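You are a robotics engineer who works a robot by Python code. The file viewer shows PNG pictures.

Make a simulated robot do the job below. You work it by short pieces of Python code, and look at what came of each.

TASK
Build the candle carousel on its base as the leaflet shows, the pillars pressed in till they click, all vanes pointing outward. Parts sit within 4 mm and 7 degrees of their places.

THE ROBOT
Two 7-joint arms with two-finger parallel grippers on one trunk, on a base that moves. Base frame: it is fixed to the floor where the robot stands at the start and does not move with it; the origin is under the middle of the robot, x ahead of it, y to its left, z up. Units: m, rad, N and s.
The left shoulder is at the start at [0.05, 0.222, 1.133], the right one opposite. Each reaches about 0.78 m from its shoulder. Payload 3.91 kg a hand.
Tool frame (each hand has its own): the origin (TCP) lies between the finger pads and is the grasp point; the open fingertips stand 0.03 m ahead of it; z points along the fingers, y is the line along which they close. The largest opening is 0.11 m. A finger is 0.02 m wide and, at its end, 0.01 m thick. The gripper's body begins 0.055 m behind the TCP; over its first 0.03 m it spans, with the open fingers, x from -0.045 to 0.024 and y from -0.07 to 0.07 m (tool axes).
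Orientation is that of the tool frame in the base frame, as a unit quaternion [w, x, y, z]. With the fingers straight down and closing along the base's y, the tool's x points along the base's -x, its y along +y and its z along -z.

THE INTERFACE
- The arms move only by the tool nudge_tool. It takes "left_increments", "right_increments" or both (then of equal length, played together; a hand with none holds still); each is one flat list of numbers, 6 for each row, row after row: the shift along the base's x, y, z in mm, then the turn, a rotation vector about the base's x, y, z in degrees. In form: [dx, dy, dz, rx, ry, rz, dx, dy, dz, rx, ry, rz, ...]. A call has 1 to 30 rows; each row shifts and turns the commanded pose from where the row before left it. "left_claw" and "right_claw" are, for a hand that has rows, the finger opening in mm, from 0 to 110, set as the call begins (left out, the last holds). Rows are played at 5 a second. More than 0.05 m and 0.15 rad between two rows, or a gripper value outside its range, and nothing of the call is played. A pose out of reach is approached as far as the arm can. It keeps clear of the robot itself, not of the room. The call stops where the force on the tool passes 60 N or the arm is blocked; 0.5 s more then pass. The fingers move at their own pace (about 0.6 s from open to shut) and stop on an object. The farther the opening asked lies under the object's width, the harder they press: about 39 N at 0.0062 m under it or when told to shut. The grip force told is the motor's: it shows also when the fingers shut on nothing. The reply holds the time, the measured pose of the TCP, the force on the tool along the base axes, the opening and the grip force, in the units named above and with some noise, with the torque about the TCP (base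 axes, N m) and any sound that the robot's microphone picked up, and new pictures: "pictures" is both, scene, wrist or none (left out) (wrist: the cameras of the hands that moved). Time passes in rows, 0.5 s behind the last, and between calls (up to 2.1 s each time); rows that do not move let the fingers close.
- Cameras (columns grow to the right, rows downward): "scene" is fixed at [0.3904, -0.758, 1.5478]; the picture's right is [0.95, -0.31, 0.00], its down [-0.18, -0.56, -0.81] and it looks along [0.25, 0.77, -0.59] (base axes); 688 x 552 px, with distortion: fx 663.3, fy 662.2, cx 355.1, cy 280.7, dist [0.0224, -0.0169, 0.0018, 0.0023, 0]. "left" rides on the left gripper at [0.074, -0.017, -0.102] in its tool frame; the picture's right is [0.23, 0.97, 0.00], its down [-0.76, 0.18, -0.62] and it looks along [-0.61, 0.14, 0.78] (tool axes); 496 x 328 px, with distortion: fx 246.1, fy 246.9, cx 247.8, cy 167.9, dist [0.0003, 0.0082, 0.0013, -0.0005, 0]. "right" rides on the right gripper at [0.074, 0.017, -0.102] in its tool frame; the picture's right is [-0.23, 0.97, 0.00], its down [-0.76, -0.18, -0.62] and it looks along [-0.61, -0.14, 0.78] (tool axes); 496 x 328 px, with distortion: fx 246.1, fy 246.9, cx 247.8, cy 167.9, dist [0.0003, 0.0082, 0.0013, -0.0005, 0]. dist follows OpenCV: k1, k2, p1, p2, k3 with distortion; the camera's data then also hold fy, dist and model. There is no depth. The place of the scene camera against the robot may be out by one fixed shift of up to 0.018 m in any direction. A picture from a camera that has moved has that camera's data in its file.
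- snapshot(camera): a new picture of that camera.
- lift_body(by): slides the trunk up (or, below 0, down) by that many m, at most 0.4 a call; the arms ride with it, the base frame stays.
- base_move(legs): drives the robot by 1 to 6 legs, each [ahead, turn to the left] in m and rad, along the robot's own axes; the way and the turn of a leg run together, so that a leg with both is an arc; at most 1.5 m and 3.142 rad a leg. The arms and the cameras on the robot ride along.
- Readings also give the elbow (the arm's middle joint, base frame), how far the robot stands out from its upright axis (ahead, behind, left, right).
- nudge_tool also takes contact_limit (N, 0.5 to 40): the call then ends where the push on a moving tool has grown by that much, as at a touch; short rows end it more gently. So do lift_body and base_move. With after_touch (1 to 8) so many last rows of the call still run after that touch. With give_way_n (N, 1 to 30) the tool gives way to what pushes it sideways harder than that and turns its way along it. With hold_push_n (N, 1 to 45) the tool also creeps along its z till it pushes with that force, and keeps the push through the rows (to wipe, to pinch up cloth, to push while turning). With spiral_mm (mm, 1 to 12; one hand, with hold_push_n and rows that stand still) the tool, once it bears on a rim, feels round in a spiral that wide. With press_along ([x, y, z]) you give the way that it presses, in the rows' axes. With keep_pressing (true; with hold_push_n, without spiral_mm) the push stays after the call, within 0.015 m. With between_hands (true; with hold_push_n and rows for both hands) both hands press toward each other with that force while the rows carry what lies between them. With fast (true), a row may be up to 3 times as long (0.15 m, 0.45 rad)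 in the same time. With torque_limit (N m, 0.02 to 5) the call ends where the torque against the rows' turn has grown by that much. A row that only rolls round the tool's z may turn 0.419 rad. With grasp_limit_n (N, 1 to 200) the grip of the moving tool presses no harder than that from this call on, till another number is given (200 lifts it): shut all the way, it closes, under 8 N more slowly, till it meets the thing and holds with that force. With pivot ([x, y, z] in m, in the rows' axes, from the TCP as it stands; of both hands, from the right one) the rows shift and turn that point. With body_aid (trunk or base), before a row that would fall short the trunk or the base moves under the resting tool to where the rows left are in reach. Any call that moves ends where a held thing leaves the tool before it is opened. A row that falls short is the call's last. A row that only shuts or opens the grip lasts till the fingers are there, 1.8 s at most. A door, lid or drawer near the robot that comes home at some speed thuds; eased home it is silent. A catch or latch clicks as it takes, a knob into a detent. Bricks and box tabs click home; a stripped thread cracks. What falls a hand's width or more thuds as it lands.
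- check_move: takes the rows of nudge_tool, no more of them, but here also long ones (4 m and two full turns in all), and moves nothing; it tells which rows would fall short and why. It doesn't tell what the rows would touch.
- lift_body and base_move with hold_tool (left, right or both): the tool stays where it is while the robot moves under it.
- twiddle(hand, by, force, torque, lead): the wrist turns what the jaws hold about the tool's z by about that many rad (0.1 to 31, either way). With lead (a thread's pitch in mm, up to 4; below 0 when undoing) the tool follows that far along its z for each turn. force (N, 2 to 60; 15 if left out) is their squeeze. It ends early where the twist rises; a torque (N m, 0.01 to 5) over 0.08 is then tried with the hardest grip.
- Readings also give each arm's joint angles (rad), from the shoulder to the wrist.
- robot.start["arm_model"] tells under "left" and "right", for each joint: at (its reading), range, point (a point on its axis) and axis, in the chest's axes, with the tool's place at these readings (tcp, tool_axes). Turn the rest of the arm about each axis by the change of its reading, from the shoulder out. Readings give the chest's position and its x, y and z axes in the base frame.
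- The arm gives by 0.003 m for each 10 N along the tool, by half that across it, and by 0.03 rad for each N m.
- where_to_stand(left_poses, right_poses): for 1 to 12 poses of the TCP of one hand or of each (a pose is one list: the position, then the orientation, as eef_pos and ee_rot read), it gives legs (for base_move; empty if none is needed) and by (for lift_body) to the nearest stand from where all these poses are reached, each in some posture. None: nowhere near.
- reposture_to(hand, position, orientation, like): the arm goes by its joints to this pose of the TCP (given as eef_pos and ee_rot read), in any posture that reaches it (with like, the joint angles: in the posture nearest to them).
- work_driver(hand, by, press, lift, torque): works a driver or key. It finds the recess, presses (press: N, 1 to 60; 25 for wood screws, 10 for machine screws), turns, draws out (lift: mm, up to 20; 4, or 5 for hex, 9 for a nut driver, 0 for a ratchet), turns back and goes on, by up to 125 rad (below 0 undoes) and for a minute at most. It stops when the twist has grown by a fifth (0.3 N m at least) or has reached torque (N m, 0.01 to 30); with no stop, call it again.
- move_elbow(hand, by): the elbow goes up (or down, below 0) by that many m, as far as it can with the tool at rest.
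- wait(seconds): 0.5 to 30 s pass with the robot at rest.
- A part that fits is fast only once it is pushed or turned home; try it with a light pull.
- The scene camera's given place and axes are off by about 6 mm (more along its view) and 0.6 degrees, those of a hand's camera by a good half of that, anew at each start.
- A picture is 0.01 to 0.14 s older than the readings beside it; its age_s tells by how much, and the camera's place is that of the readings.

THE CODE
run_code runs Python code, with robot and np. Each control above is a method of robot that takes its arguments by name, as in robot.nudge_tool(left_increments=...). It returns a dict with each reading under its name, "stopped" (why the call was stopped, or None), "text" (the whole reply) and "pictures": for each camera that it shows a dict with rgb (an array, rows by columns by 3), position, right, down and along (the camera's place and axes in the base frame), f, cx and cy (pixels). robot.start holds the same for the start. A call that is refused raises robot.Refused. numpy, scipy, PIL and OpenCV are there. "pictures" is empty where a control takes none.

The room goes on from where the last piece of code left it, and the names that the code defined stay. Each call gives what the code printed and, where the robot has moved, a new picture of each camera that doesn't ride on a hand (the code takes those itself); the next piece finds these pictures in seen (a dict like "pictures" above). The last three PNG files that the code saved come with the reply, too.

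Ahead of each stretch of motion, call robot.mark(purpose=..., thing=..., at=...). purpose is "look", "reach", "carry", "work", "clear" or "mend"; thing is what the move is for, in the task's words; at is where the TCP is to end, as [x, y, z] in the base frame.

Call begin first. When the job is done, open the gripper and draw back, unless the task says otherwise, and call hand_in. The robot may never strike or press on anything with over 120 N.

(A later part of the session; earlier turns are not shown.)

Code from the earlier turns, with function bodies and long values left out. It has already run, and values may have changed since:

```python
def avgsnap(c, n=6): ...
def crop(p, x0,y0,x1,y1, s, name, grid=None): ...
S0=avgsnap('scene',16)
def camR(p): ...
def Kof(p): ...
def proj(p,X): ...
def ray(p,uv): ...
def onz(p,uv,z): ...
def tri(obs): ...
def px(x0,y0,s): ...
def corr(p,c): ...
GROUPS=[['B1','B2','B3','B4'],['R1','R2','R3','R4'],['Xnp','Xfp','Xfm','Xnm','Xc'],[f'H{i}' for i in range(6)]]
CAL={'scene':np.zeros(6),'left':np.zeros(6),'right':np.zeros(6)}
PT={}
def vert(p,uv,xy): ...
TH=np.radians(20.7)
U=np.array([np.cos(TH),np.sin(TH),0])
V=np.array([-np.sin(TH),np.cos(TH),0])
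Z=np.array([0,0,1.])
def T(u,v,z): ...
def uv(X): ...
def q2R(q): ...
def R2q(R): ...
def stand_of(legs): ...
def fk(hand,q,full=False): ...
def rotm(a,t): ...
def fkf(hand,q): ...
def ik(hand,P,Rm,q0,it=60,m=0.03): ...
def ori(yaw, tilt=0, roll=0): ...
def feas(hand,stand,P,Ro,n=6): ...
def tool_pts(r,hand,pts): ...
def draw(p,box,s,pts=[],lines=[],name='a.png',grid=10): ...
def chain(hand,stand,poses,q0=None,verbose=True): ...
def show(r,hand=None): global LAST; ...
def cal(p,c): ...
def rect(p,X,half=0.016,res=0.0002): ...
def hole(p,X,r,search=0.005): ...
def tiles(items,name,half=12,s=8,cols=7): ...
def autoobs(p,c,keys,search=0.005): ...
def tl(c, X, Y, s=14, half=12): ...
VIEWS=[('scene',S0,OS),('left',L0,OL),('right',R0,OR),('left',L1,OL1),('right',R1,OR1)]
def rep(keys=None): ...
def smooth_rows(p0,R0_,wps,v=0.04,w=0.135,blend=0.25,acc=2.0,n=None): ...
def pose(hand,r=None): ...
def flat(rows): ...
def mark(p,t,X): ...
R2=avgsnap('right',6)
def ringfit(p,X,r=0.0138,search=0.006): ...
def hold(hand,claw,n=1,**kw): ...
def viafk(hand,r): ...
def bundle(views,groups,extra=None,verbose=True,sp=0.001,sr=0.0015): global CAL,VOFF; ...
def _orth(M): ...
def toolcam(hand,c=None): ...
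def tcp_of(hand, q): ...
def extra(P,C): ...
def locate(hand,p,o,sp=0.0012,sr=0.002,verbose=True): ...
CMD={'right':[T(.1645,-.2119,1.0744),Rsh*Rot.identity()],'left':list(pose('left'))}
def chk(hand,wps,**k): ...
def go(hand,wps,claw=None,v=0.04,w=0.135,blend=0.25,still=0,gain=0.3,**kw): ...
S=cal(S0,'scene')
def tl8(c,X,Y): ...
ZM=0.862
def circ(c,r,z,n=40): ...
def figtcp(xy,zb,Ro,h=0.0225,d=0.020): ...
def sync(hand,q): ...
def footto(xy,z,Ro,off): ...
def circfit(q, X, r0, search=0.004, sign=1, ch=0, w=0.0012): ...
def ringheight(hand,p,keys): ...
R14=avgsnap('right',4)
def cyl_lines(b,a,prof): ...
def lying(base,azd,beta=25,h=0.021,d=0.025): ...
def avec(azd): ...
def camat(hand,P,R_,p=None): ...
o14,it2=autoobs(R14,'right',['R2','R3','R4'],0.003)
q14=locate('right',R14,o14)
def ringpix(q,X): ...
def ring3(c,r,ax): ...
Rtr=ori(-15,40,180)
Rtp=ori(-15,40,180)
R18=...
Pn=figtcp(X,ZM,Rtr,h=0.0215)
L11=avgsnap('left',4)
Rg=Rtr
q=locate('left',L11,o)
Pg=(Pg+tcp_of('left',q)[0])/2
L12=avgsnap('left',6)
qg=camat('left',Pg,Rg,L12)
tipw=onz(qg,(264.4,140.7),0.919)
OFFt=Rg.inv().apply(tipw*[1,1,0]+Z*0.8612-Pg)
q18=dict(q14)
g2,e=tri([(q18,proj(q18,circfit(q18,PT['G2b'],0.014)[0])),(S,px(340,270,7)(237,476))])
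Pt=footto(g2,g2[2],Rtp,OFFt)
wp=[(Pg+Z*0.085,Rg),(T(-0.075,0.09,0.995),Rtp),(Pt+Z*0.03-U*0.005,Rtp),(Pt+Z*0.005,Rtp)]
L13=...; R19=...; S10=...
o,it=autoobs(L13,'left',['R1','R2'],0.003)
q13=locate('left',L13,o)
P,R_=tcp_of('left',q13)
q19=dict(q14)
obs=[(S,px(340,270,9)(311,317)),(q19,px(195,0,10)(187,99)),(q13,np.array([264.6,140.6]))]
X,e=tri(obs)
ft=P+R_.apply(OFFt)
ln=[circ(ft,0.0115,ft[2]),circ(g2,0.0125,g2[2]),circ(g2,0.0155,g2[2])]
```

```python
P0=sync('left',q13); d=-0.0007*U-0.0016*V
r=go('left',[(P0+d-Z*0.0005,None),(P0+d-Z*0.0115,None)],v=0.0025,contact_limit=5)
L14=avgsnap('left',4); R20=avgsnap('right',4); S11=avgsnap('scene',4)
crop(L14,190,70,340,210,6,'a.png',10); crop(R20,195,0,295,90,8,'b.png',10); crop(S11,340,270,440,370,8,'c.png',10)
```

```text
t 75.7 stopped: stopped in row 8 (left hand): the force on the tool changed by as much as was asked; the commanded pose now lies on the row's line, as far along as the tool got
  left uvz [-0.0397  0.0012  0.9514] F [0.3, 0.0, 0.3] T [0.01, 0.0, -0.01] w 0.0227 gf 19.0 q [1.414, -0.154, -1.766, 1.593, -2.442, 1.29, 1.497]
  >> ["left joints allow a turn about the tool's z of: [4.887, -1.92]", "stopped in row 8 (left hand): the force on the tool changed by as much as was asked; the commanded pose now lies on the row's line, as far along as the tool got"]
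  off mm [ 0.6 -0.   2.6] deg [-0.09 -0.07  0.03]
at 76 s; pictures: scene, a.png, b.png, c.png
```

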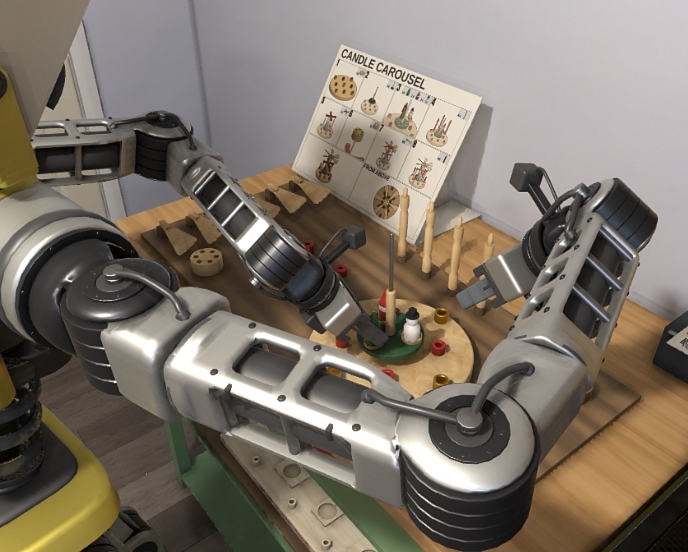

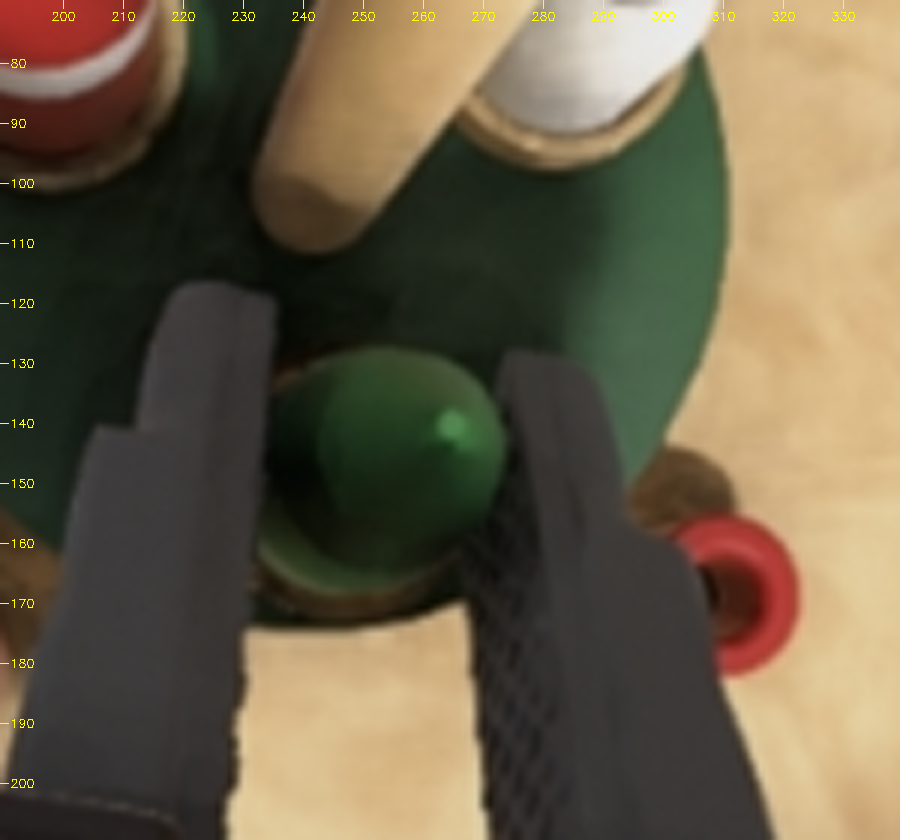

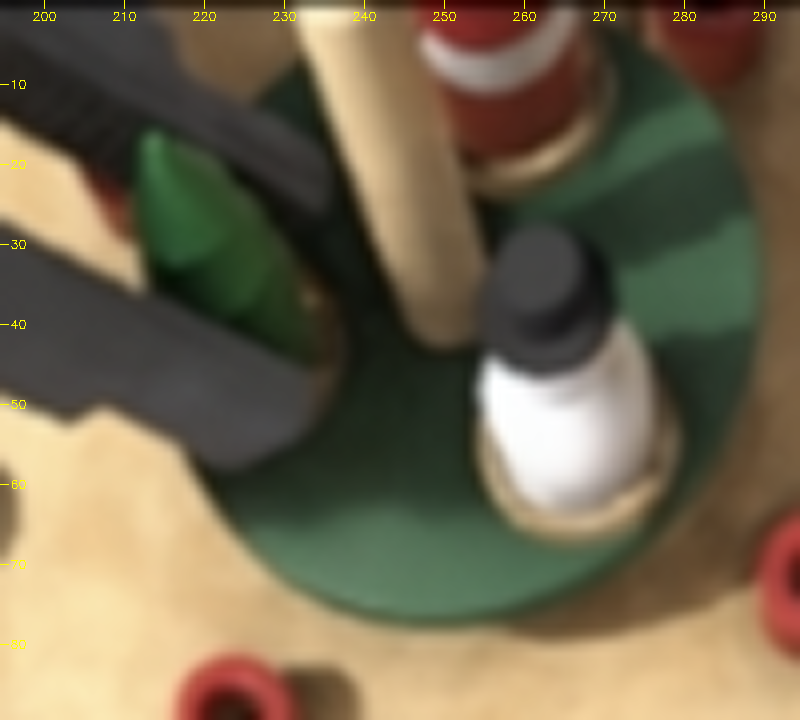

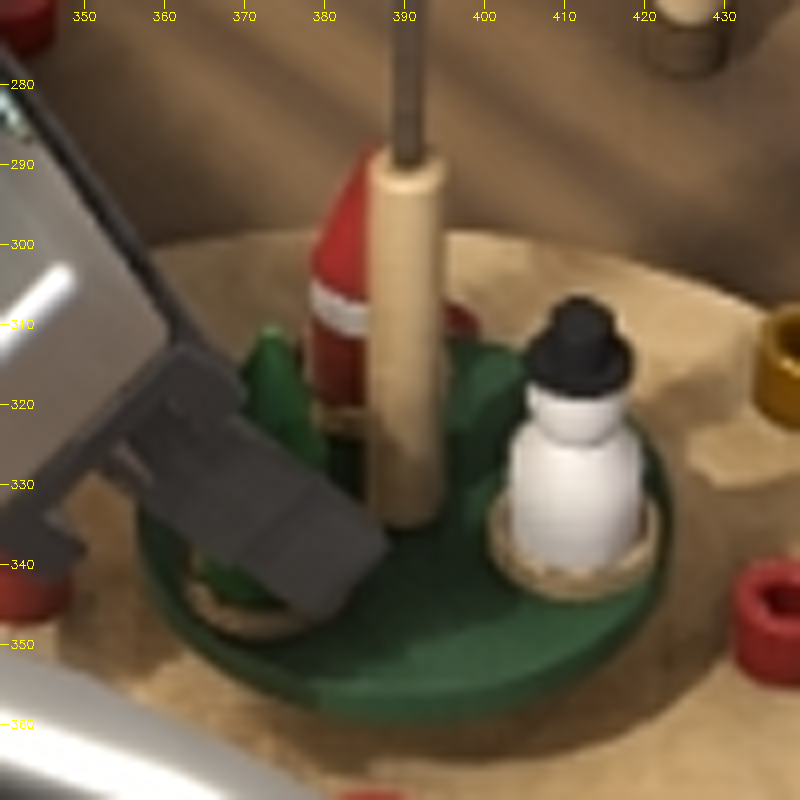

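```python
P0=CMD['left'][0].copy(); up=T(-0.03,0.15,1.10)
mark('clear','tree figure',up)
r=hold('left',31,1)
wp=[(P0+Z*0.05-U*0.03,None),(up,ori(-10,15,180))]
if chk('left',wp):
    r=go('left',wp,v=0.035)
    mark('reach','pillar',up)
    r=robot.base_move(legs=[[0,float(np.radians(-46))]],hold_tool='left'); show(r); print(r['robot x, y, heading'],uv(r['robot x, y, heading'][:2]+[0]),np.degrees(r['robot x, y, heading'][2]-TH),r['chest position'])
    CMD['left']=list(pose('left')); CMD['right']=list(pose('right'))
    S12=avgsnap('scene',8); L15=avgsnap('left',6)
    crop(S12,300,170,510,430,5,'a.png',10)
    draw(cal(L15,'left'),(0,0,496,260),3,[PT[k] for k in ['R1','R2','R3','R4','B1','B2','Xnp','Xfp','Xc','Xfm','Xnm']],name='b.png',grid=20)
```

```text
t 76.4 stopped: None
  left uvz [-0.0407  0.0008  0.9501] F [-0.3, 0.7, 0.5] T [-0.01, 0.01, 0.05] w 0.0305 gf 0.1 q [1.412, -0.152, -1.766, 1.593, -2.442, 1.29, 1.497]
  >> ["left joints allow a turn about the tool's z of: [4.887, -1.92]"]
9 rows: every row is in reach
t 78.6 stopped: None
  left uvz [-0.0282  0.1483  1.1002] F [-0.3, 0.0, 0.1] T [0.04, -0.01, -0.02] w 0.0305 gf 0.0 q [1.648, 0.192, -1.372, 1.616, -1.716, 1.66, 1.054]
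  >> ["left joints allow a turn about the tool's z of: [4.014, -1.92]"]
  off mm [ 1.8 -1.7  0.2] deg [0.29 0.25 0.11]
t 85.9 stopped: None
  left uvz [-0.0276  0.146   1.1019] F [0.2, 0.9, 0.0] T [-0.01, -0.03, -0.02] w 0.0305 gf 0.1 q [1.597, 1.347, -1.227, 2.36, -1.569, 1.798, 1.436]
  right uvz [-0.3449 -0.4296  1.1006] F [-0.1, 0.1, -0.6] T [0.01, -0.01, -0.01] w 0.0308 gf 0.1 q [1.604, 1.424, -1.456, 1.635, -0.911, 1.44, -1.178]
[0.1901, -0.1524, -0.267] [-0.4748  0.1021  0.    ] -35.997973129992985 [0.1904, -0.1539, 1.1991]
at 86 s; pictures: scene, a.png, b.png
```

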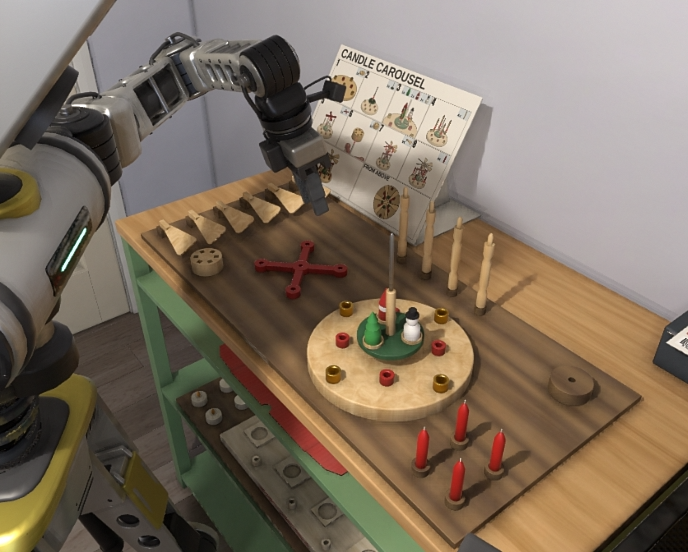

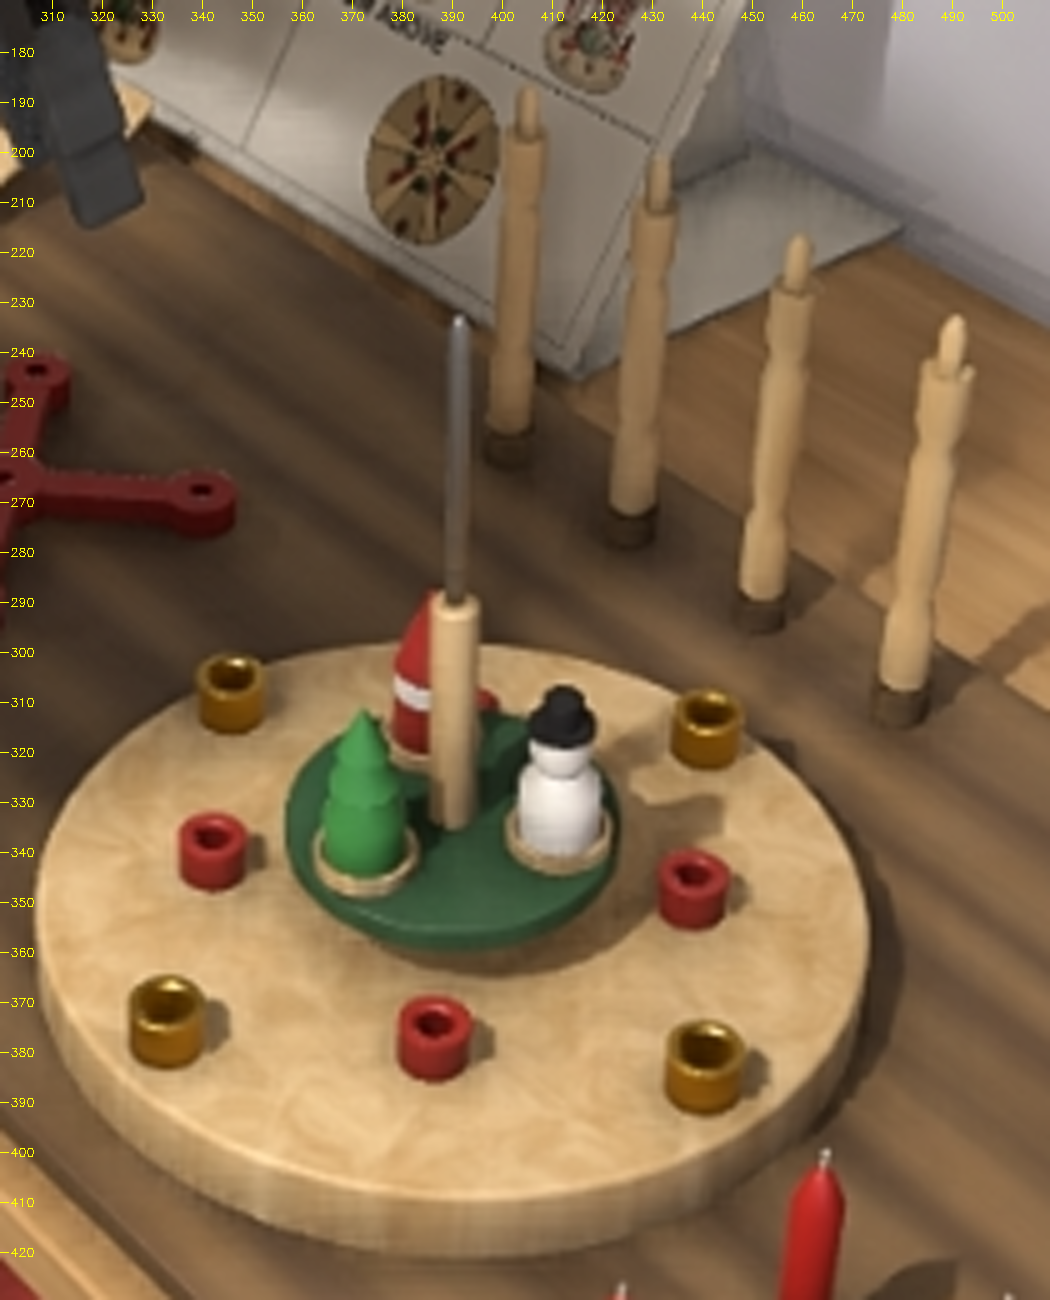

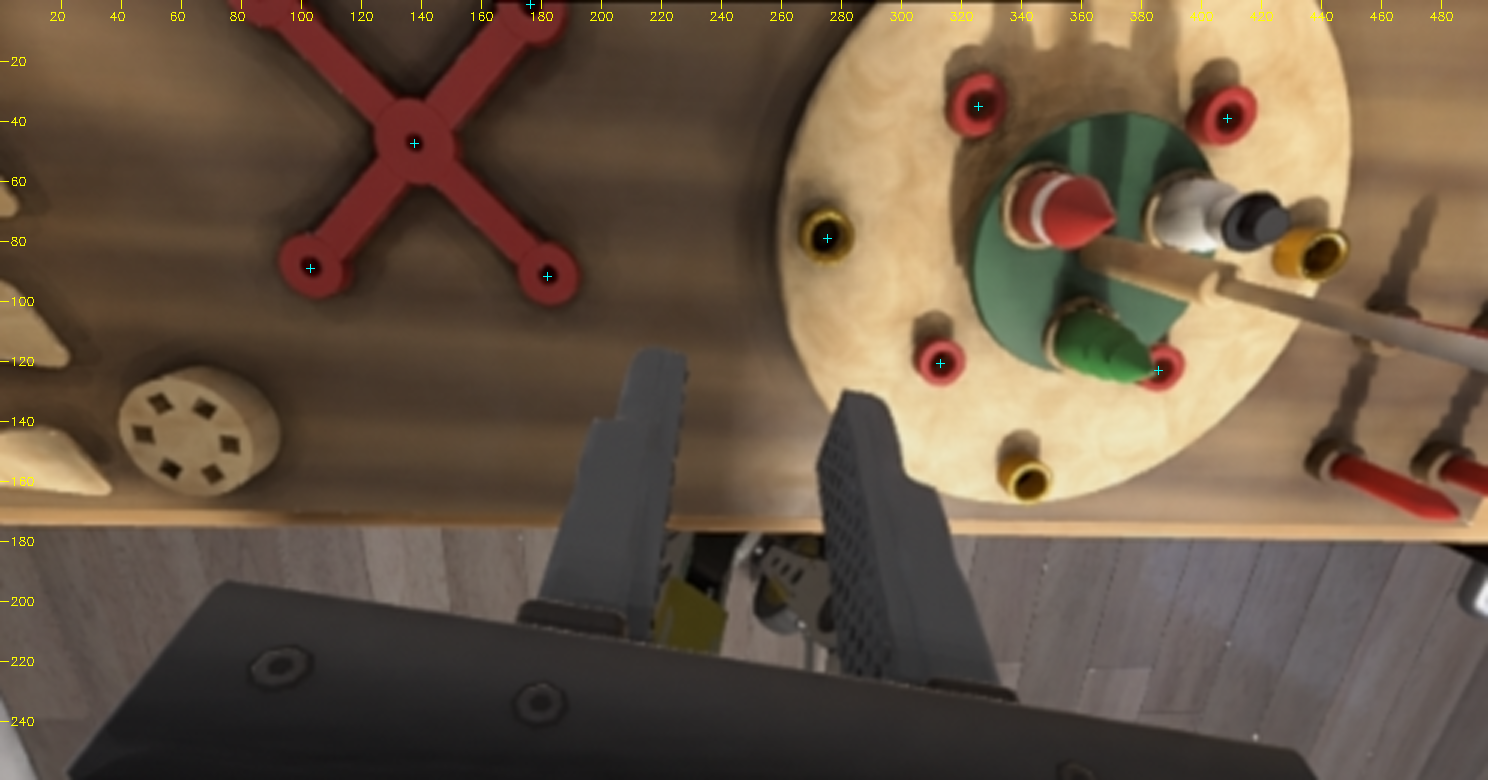

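```python
o15,it=autoobs(L15,'left',['R1','R2','R3','Xnp','Xc','Xnm']+[f'H{i}' for i in range(6)],0.003); VIEWS.append(('left',L15,o15))
VIEWS.append(('right',R14,o14))
sd=bundle(VIEWS,GROUPS,extra); rep(['C','R1','R2','R3','R4','B1','B2','B3','B4','Xc','Xnp','Xfp','Xfm','Xnm'])
S=cal(S0,'scene'); sp_=px(390,180,9)
ZM=0.8615
PIL={}
for n,tip,sh,ft in [('P1',(142,66),(139,148),(100,735)),('P2',(378,192),(372,280),(322,872)),('P3',(633,334),(623,421),(553,1024)),('P4',(912,480),(899,582),(809,1190))]:
    f=onz(S,sp_(*ft),ZM); PIL[n]=f; print(n,uv(f),vert(S,sp_(*sh),f),vert(S,sp_(*tip),f))
q2=corr(R2,CAL['right']+VOFF[5]); X,e=tri([(S,sp_(912,482)),(q2,np.array([21.,106.3]))]); print(uv(X),e)
draw(q2,(0,50,130,130),10,[PIL['P4']+Z*h for h in [0,0.013,0.135,0.15]],name='a.png')
```

```text
0 scene rms 0.12 shift uvz [ 0. -0. -0.] rot [-0.  0. -0.] {}
1 left rms 0.09 shift uvz [ 0.2  1.4 -0.5] rot [ 0.01  0.09 -0.07] {}
2 right rms 0.19 shift uvz [0.7 0.7 1.2] rot [-0.07  0.05 -0.03] {}
3 left rms 0.15 shift uvz [ 0.1 -0.1 -0.4] rot [ 0.01 -0.02  0.06] {}
4 right rms 0.13 shift uvz [-0.7  0.9  0.3] rot [0.04 0.01 0.06] {}
5 right rms 0.14 shift uvz [ 0.9 -0.5  0.3] rot [ 0.03 -0.03 -0.01] {}
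6 right rms 0.06 shift uvz [-1.2  0.4  0.6] rot [-0.04  0.03 -0.03] {}
7 right rms 0.20 shift uvz [ 0.3 -0.2  0.7] rot [ 0.02 -0.04  0.03] {}
8 left rms 0.07 shift uvz [0.8 0.5 0.3] rot [ 0.02 -0.04 -0.02] {}
9 left rms 0.11 shift uvz [-1.1 -0.5 -0.8] rot [0.02 0.02 0.01] {}
10 left rms 0.04 shift uvz [-1.  -0.9  0.3] rot [-0.03  0.03 -0.01] {}
11 left rms 0.14 shift uvz [ 0.1  0.1 -0. ] rot [ 0.   -0.03 -0.02] {}
12 right rms 0.10 shift uvz [ 0.2 -0.2  0. ] rot [-0.01  0.01  0.03] {}
scene [  9.6   9.4 -16.9] [ 0.39 -0.11 -0.43] sd [1.7 1.6 1.3] [0.09 0.09 0.07]
left [-2.1 -3.2 -1. ] [ 0.08 -0.16 -0.27] sd [0.3 0.4 0.5] [0.1  0.08 0.08]
right [-0.7 -1.5 -0.4] [-0.15 -0.02 -0.13] sd [0.3 0.4 0.5] [0.1  0.07 0.08]
C [  3.8  -2.4 903.8] [0.4 0.4 0.6]
R1 [ 54.1  48.5 897.1] [0.4 0.4 0.6]
R2 [-47.6  47.9 897.2] [0.4 0.4 0.6]
R3 [ 54.5 -53.1 897.2] [0.4 0.4 0.6]
R4 [-46.9 -53.7 897.1] [0.4 0.4 0.6]
B1 [  3.2 104.3 899.9] [0.4 0.4 0.6]
B2 [110.7  -2.1 899.8] [0.5 0.5 0.6]
B3 [-102.4   -2.9  899.8] [0.4 0.4 0.6]
B4 [   4.2 -109.1  899.8] [0.6 0.5 0.6]
Xc [ 31.  275.1 872.8] [0.4 0.4 0.6]
Xnp [-20.3 325.7 872.7] [0.4 0.5 0.6]
Xfp [ 81.4 326.1 872.6] [0.5 0.5 0.6]
Xfm [ 82.1 224.3 872.7] [0.5 0.5 0.6]
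Xnm [-19.5 223.8 872.8] [0.4 0.4 0.6]
P1 [0.1933 0.1841 0.8615] (np.float64(0.9979537908866645), np.float64(0.0012778397513847665)) (np.float64(1.0155831486621982), np.float64(0.0009731669308223676))
P2 [0.1957 0.1206 0.8615] (np.float64(0.9966305866232252), np.float64(0.00020476942097944555)) (np.float64(1.0151714322966439), np.float64(3.60110975156879e-05))
P3 [0.1959 0.0566 0.8615] (np.float64(0.9965672436589444), np.float64(0.00040442910796627843)) (np.float64(1.0145278607900283), np.float64(0.00043103732577638785))
P4 [ 0.1967 -0.0088  0.8615] (np.float64(0.9951687294658138), np.float64(0.00016901790164373763)) (np.float64(1.0157097209143728), np.float64(0.0001633787608523107))
[ 0.1992 -0.0067  1.0134] [array([-0., -0.]), array([ 0.1, -0. ])]
at 86 s; pictures: a.png
```

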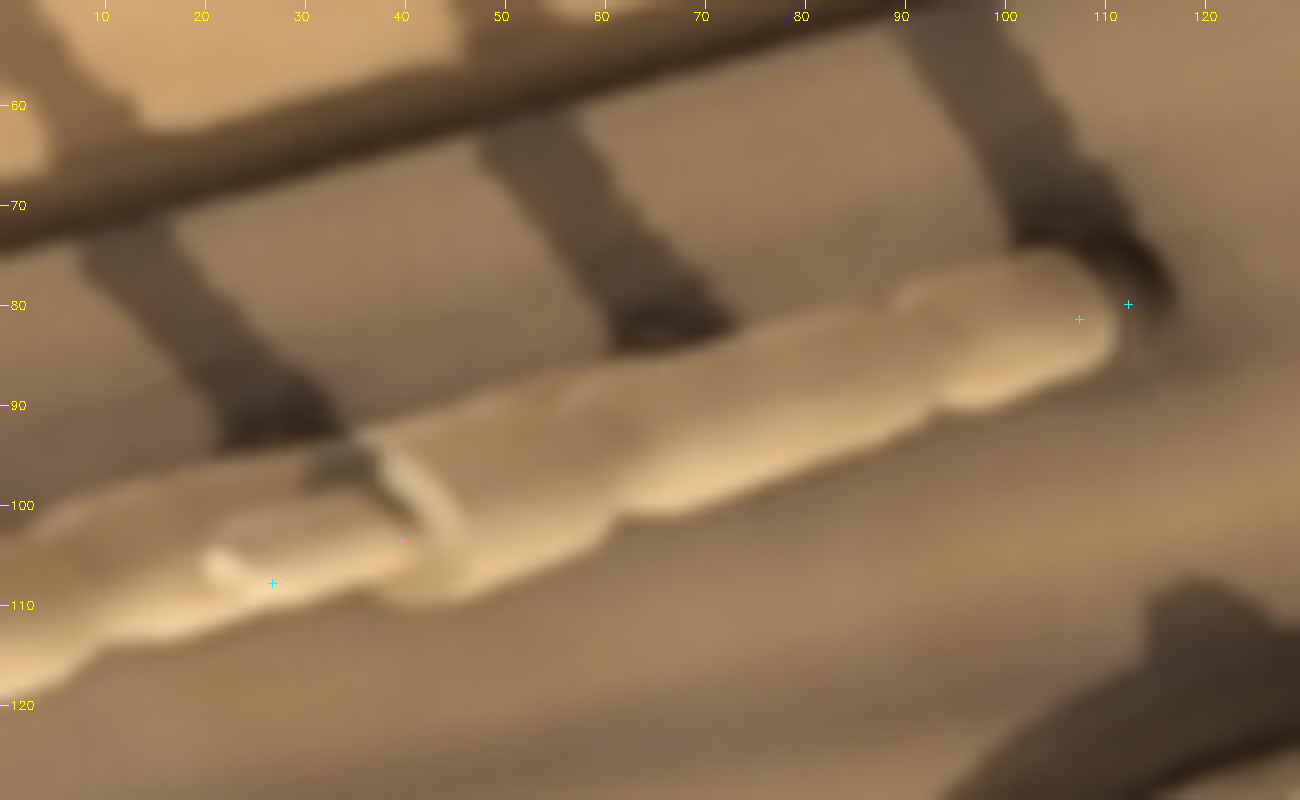

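```python
q15=corr(L15,CAL['left']+VOFF[11]); sync('left',q15)
PIL={'P1':T(.197,.186,0),'P2':T(.198,.122,0),'P3':T(.198,.058,0),'P4':T(.199,-.007,0)}
Rp=ori(0,8,180); ZG=0.980
wp=[(PIL['P1']+Z*1.085-U*0.03,Rp),(PIL['P1']+Z*1.052,Rp)]
full=wp+[(PIL['P1']+Z*ZG,Rp),(PT['R2']*[1,1,0]+Z*1.03,Rp),(PIL['P2']+Z*ZG,Rp),(PIL['P4']+Z*ZG,Rp),(PIL['P4']+Z*1.05,Rp),(PT['R4']*[1,1,0]+Z*1.03,Rp)]
if chk('left',full):
    mark('reach','pillar',PIL['P1']+Z*ZG)
    r=go('left',wp,claw=30,still=1)
    L16=avgsnap('left',6)
    draw(cal(L16,'left'),(160,0,496,240),4,[PIL[k]+Z*z for k in PIL for z in (0.874,0.995,1.0135)]+[PT[k] for k in ['R1','R3','B1','Xfm','Xc','Xnm']],name='a.png',grid=20)
```

```text
30 rows: every row is in reach
t 88.1 stopped: None
  left uvz [0.1988 0.1846 1.0514] F [0.4, -0.6, 1.0] T [-0.02, 0.0, -0.01] w 0.0305 gf 0.1 q [1.468, 1.143, -1.283, 1.356, -1.758, 1.653, 0.813]
  >> ["left joints allow a turn about the tool's z of: [3.84, -2.094]"]
  off mm [ 1.8 -1.4 -0.6] deg [-0.15 -0.07 -0.28]
at 88 s; pictures: scene, a.png
```

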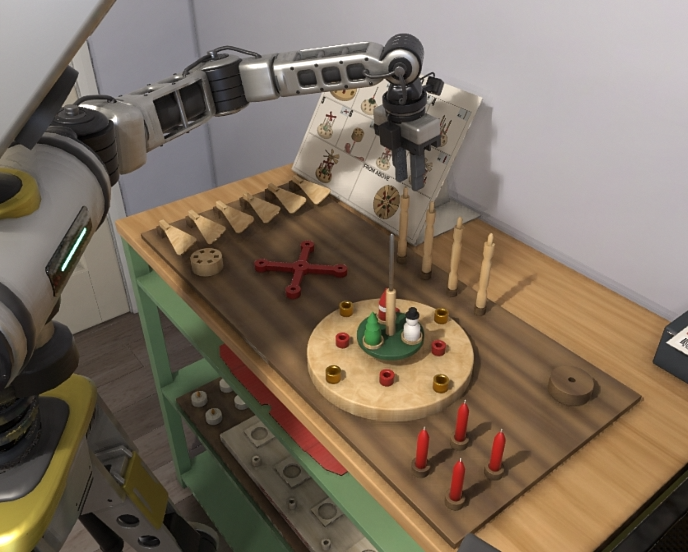

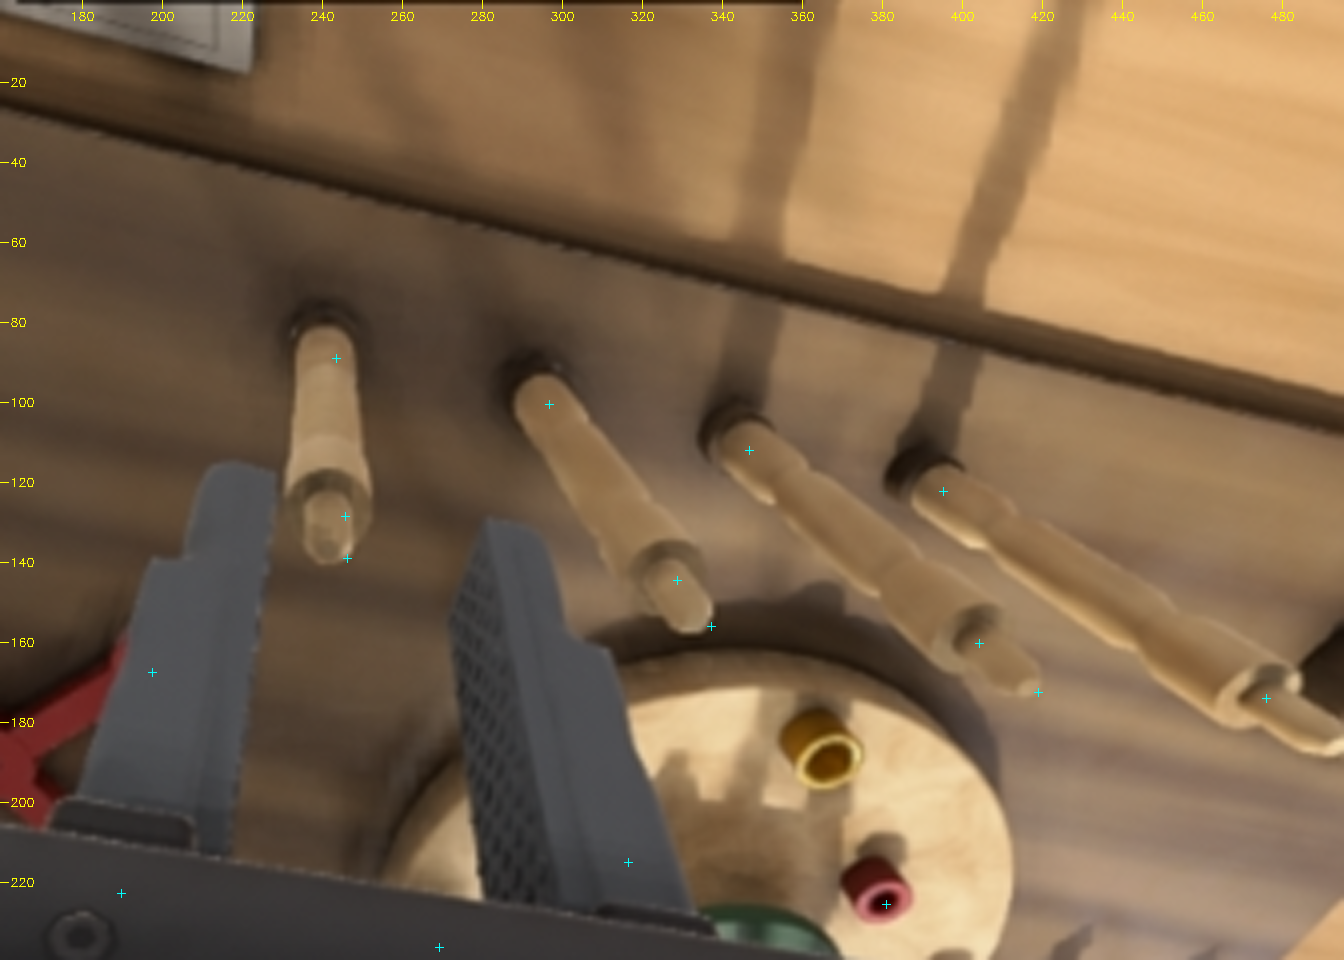

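```python
lp=px(160,0,4)
o,it=autoobs(L16,'left',['R3'],0.003); o['B2']=lp(830,757); q16=locate('left',L16,o)
for n,a,b in [('P1',(139,148),(329,510)),('P2',(372,280),(665,574)),('P3',(623,421),(968,638)),('P4',(899,582),(1258,695))]:
    X,e=tri([(S,sp_(*a)),(q16,lp(*b))]); X2=onz(q16,lp(*b),0.9945); print(n,uv(X),e,uv(X2)); PIL[n]=X2*[1,1,0]
    PT[n]=X
def bodyfoot(n,pix): print(n,'foot',uv(onz(q16,lp(*pix),0.874)))
bodyfoot('P1',(325,350)); bodyfoot('P2',(541,400)); bodyfoot('P3',(742,445)); bodyfoot('P4',(937,488))
```

```text
locate {'R3': [-0.0, -0.4], 'B2': [0.1, 0.5]} tcp [ 197.6  183.2 1052. ] reading [ 198.8  184.6 1051.4]
P1 [0.197  0.1872 0.9955] [array([-0.4, -0.1]), array([ 0.9, -0.5])] [0.1961 0.1877 0.9945]
P2 [0.1977 0.1228 0.9949] [array([-0.3,  0. ]), array([ 0.5, -0.3])] [0.1973 0.1229 0.9945]
P3 [0.1977 0.0583 0.9949] [array([-0.4,  0.1]), array([ 0.8, -0.3])] [0.1971 0.0584 0.9945]
P4 [ 0.1978 -0.0081  0.9943] [array([-0.,  0.]), array([ 0.1, -0. ])] [ 0.1978 -0.0078  0.9945]
P1 foot [0.1974 0.1883 0.874 ]
P2 foot [0.1974 0.1232 0.874 ]
P3 foot [0.1977 0.059  0.874 ]
P4 foot [ 0.1983 -0.0067  0.874 ]
at 88 s; pictures: none, as the robot has not moved
```

```python
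PIL={'P1':T(.1968,.1876,0),'P2':T(.1975,.1229,0),'P3':T(.1975,.0585,0),'P4':T(.1979,-.0076,0)}
sync('left',q16)
r=go('left',[(PIL['P1']+Z*1.035,Rp),(PIL['P1']+Z*ZG,Rp)],v=0.022,still=1)
L17=avgsnap('left',4)
def pil_lines(xy,zs,ax=Z): # zs: shoulder height
    c=xy*[1,1,0]+Z*zs
    return [ring3(c,0.0075,ax),ring3(c+ax*0.013,0.0036,ax),ring3(c-ax*0.121,0.0075,ax)]
draw(camat('left',*CMD['left'],L17),(180,60,330,230),6,[],pil_lines(PIL['P1'],0.995),name='a.png',grid=10)
```

```text
t 89.7 stopped: None
  left uvz [0.197  0.1908 0.9801] F [0.1, 0.6, -0.4] T [0.02, 0.01, 0.01] w 0.0305 gf 0.2 q [1.333, 1.171, -1.351, 1.382, -1.766, 1.459, 0.843]
  >> ["left joints allow a turn about the tool's z of: [3.84, -2.094]"]
  off mm [0.2 3.2 0.1] deg [-0.07 -0.06  0.31]
at 90 s; pictures: scene, a.png
```

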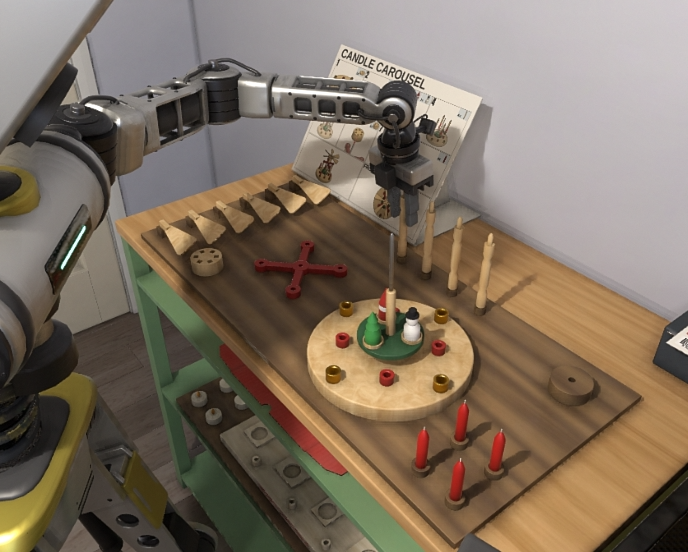

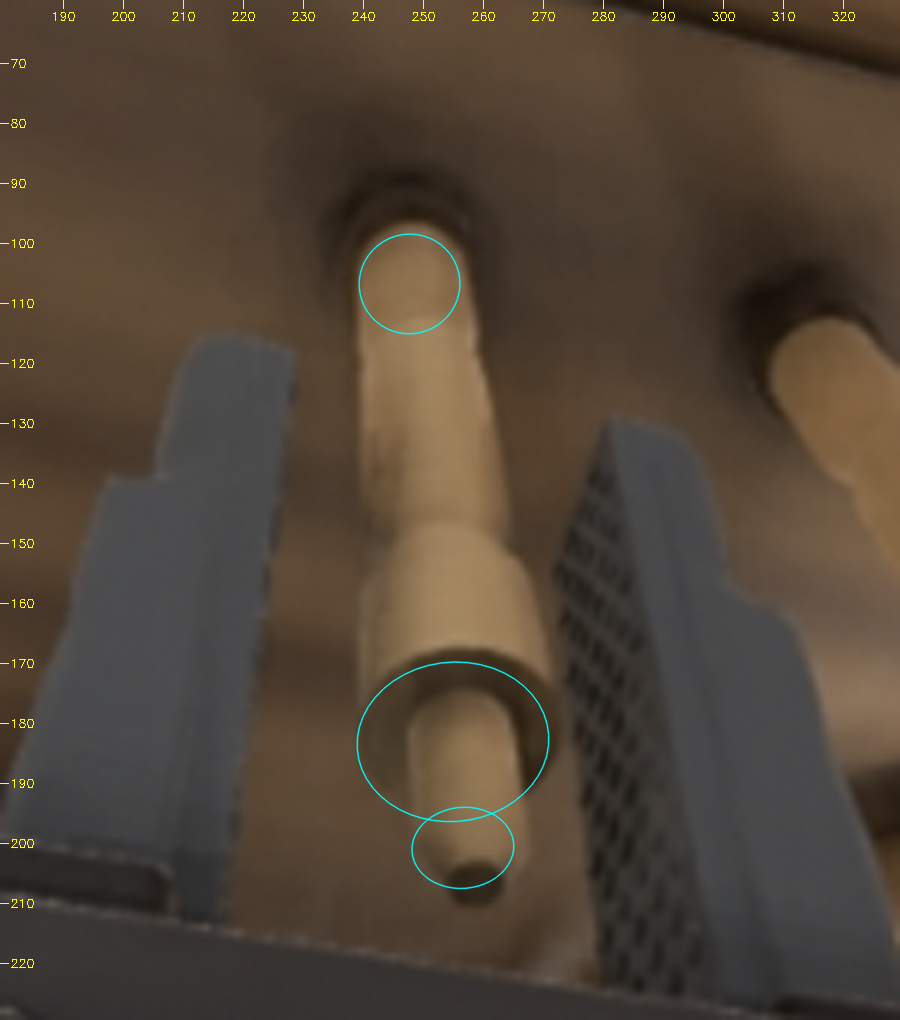

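```python
def shut(hand,d,claw=0,n=3):
    rows=np.zeros((n,6)); rows[0,:3]=np.array(d)*1000
    r=robot.nudge_tool(**{hand+'_increments':flat(rows),hand+'_claw':claw}); show(r,hand); CMD[hand][0]=CMD[hand][0]+d; return r
CMD['left'][0]=PIL['P1']+Z*ZG+0.0015*V-0.0006*U
r=shut('left',-0.0012*V)
Pg=CMD['left'][0].copy()
tgt=PT['R2']*[1,1,0]; ZS=ZG+0.023     # TCP height with the pillar seated
mark('carry','pillar',tgt+Z*ZS)
wp=[(Pg+Z*0.065,None),(T(0.0,0.135,1.045),None),(tgt+Z*(ZS+0.035),None),(tgt+Z*(ZS+0.02),None)]
r=go('left',wp,v=0.035,still=2)
L18=avgsnap('left',6); S13=avgsnap('scene',6)
draw(cal(L18,'left'),(160,0,440,230),5,[PT[k] for k in ['R1','R2','R3','R4','B1','B3']],name='a.png',grid=20)
crop(S13,315,230,385,360,8,'b.png',10)
```

```text
t 90.4 stopped: None
  left uvz [0.1971 0.1909 0.9801] F [0.3, -0.1, -0.5] T [-0.01, 0.01, -0.02] w 0.0145 gf 39.0 q [1.333, 1.171, -1.351, 1.382, -1.766, 1.457, 0.843]
  >> ["left joints allow a turn about the tool's z of: [3.84, -2.094]"]
t 93.5 stopped: None
  left uvz [-0.0473  0.0494  1.0229] F [0.4, 0.4, 0.6] T [-0.02, 0.0, 0.0] w 0.0145 gf 39.3 q [1.431, 0.96, -1.337, 2.185, -1.707, 1.751, 1.829]
  >> ["left joints allow a turn about the tool's z of: [4.712, -1.222]"]
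  off mm [ 0.3  1.5 -0.1] deg [-0.05 -0.04  0.22]
at 94 s; pictures: scene, a.png, b.png
```

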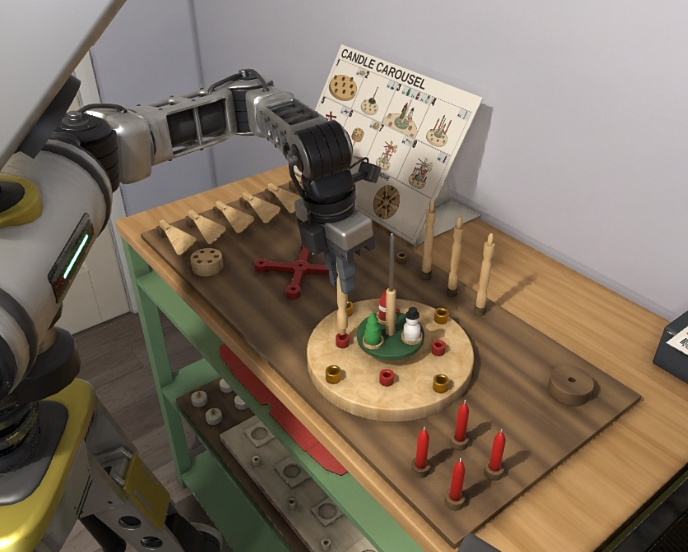

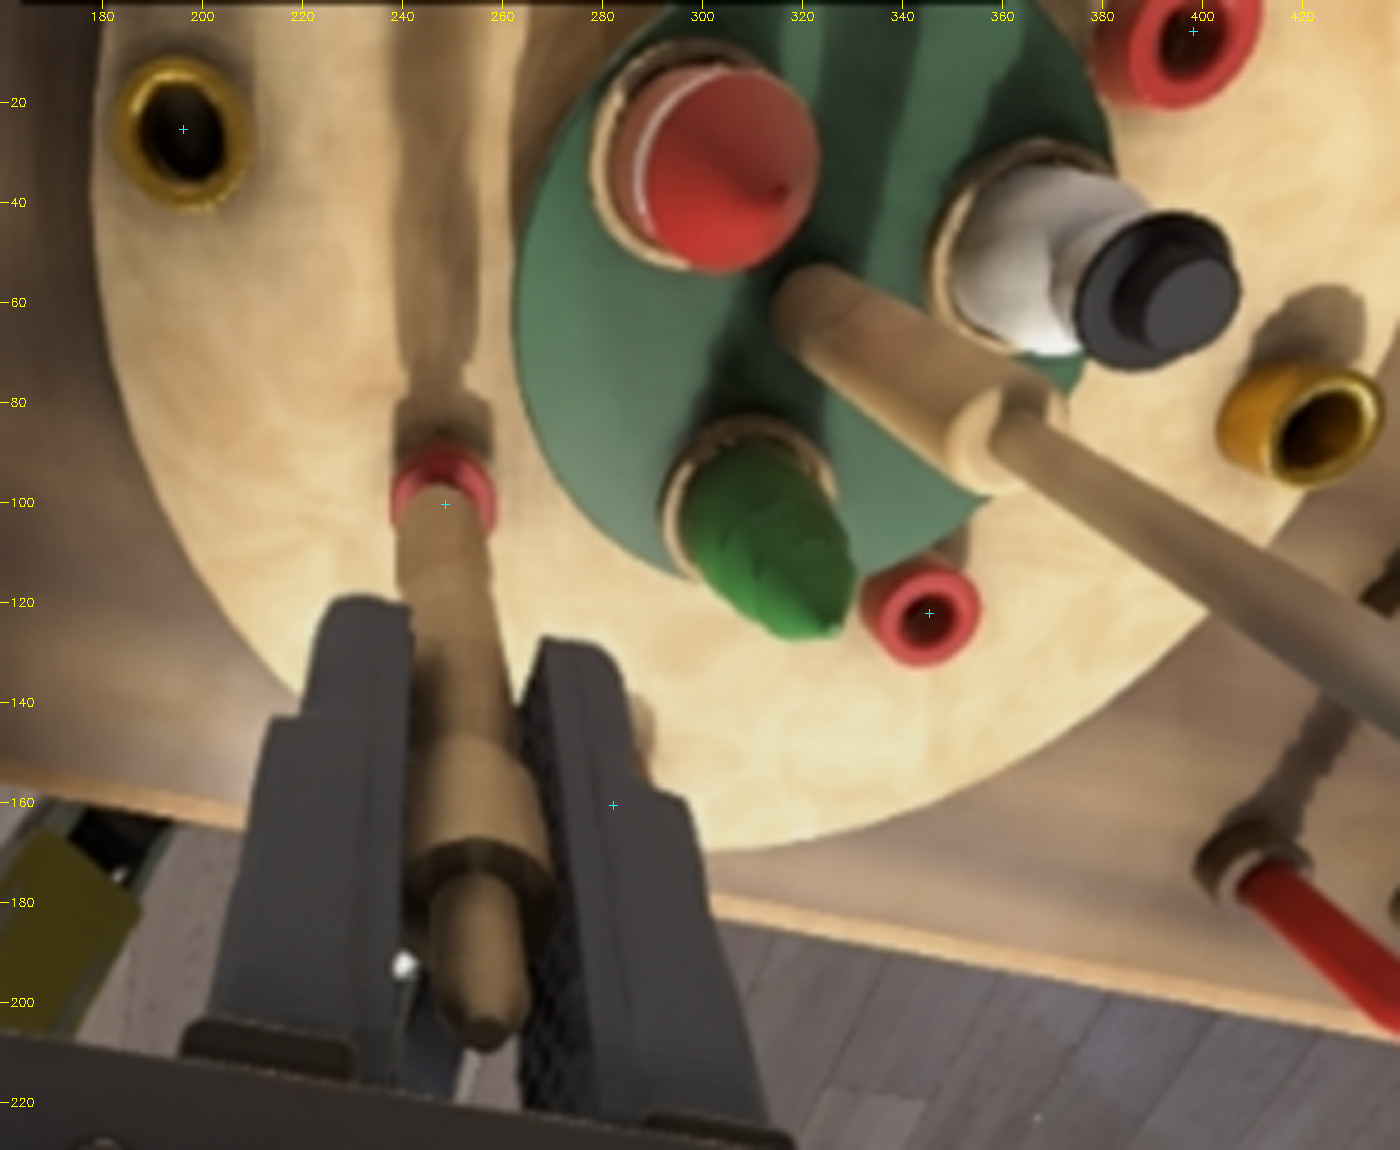

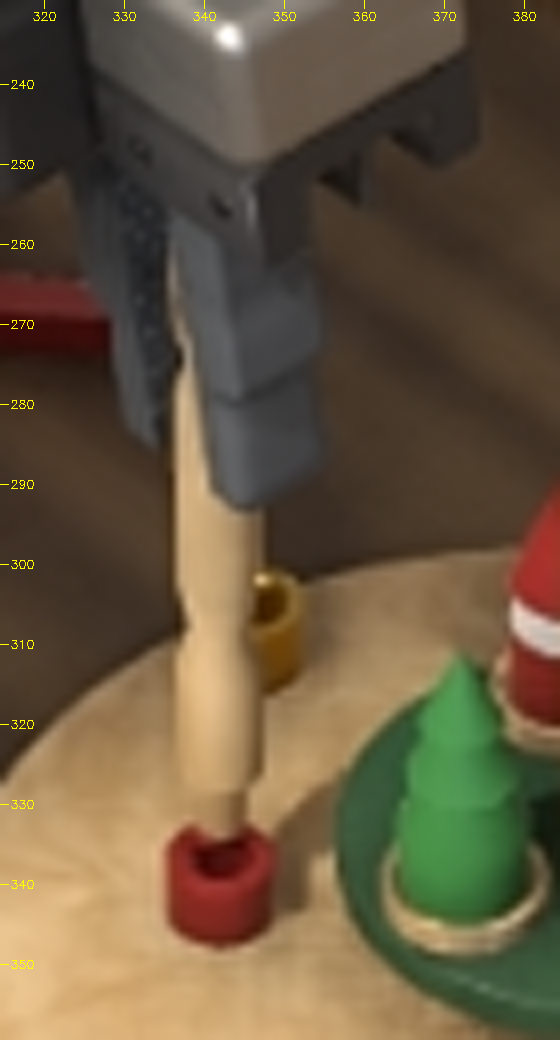

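```python
o,it=autoobs(L18,'left',['R3','R4'],0.003); o['B1']=np.array([196.3,26.3]); o['B4']=np.array([424.3,84.3])
q18_=locate('left',L18,o); P,R_=tcp_of('left',q18_)
def foot_meas(q,z,guess):
    # pillar foot: fit the far arc of the body's lower edge
    X=onz(q,guess,z); return X
zf=P[2]-0.106
X=onz(q18_,(247.9,105.2),zf); print('foot',uv(X),'socket',uv(PT['R2']))
ln=[circ(X,0.008,zf),circ(PT['R2'],0.0095,0.897),circ(PT['R2'],0.0045,0.897)]
draw(q18_,(228,80,268,125),20,[],ln,name='a.png')
draw(cal(S13,'scene'),(327,315,357,352),24,[],ln+[circ(X,0.004,zf-0.011)],name='b.png')
```

```text
locate {'R3': [0.3, -1.1], 'R4': [0.2, -0.3], 'B1': [-0.0, 0.2], 'B4': [-0.9, 1.5]} tcp [ -47.5   50.4 1023.4] reading [ -47.3   49.4 1022.9]
foot [-0.0458  0.0496  0.9174] socket [-0.0476  0.0479  0.8972]
at 94 s; pictures: a.png, b.png
```

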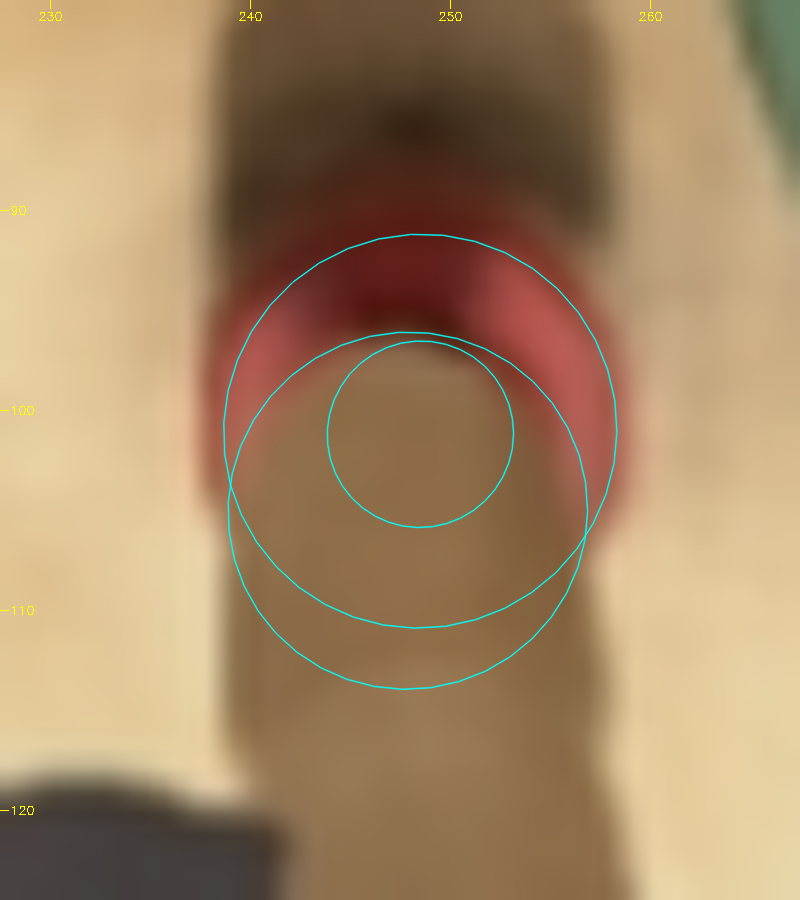

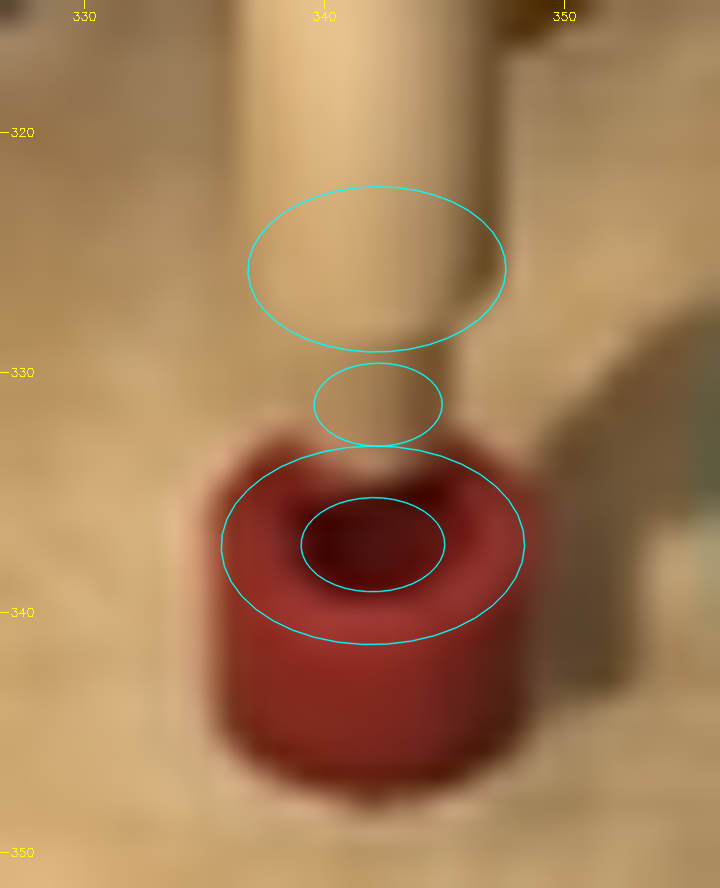

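```python
P0=sync('left',q18_); d=-0.0009*U-0.0013*V
mark('work','pillar',tgt+Z*ZS)
r=go('left',[(P0+d-Z*0.002,None),(P0+d-Z*0.024,None)],v=0.004,contact_limit=8)
S14=avgsnap('scene',4); crop(S14,320,290,370,355,12,'b.png',10)
```

```text
t 95.9 stopped: stopped in row 9 (left hand): the force on the tool changed by as much as was asked; the commanded pose now lies on the row's line, as far along as the tool got
  left uvz [-0.0484  0.0479  1.0024] F [-1.3, -2.5, -1.2] T [0.0, 0.02, 0.0] w 0.0145 gf 39.0 q [1.389, 0.958, -1.361, 2.187, -1.759, 1.716, 1.833]
  >> ["left joints allow a turn about the tool's z of: [4.712, -1.222]", 'heard: snap', "stopped in row 9 (left hand): the force on the tool changed by as much as was asked; the commanded pose now lies on the row's line, as far along as the tool got"]
  off mm [ 0.  -1.2  3. ] deg [-0.02  0.03  0.02]
at 96 s; pictures: scene, b.png
```

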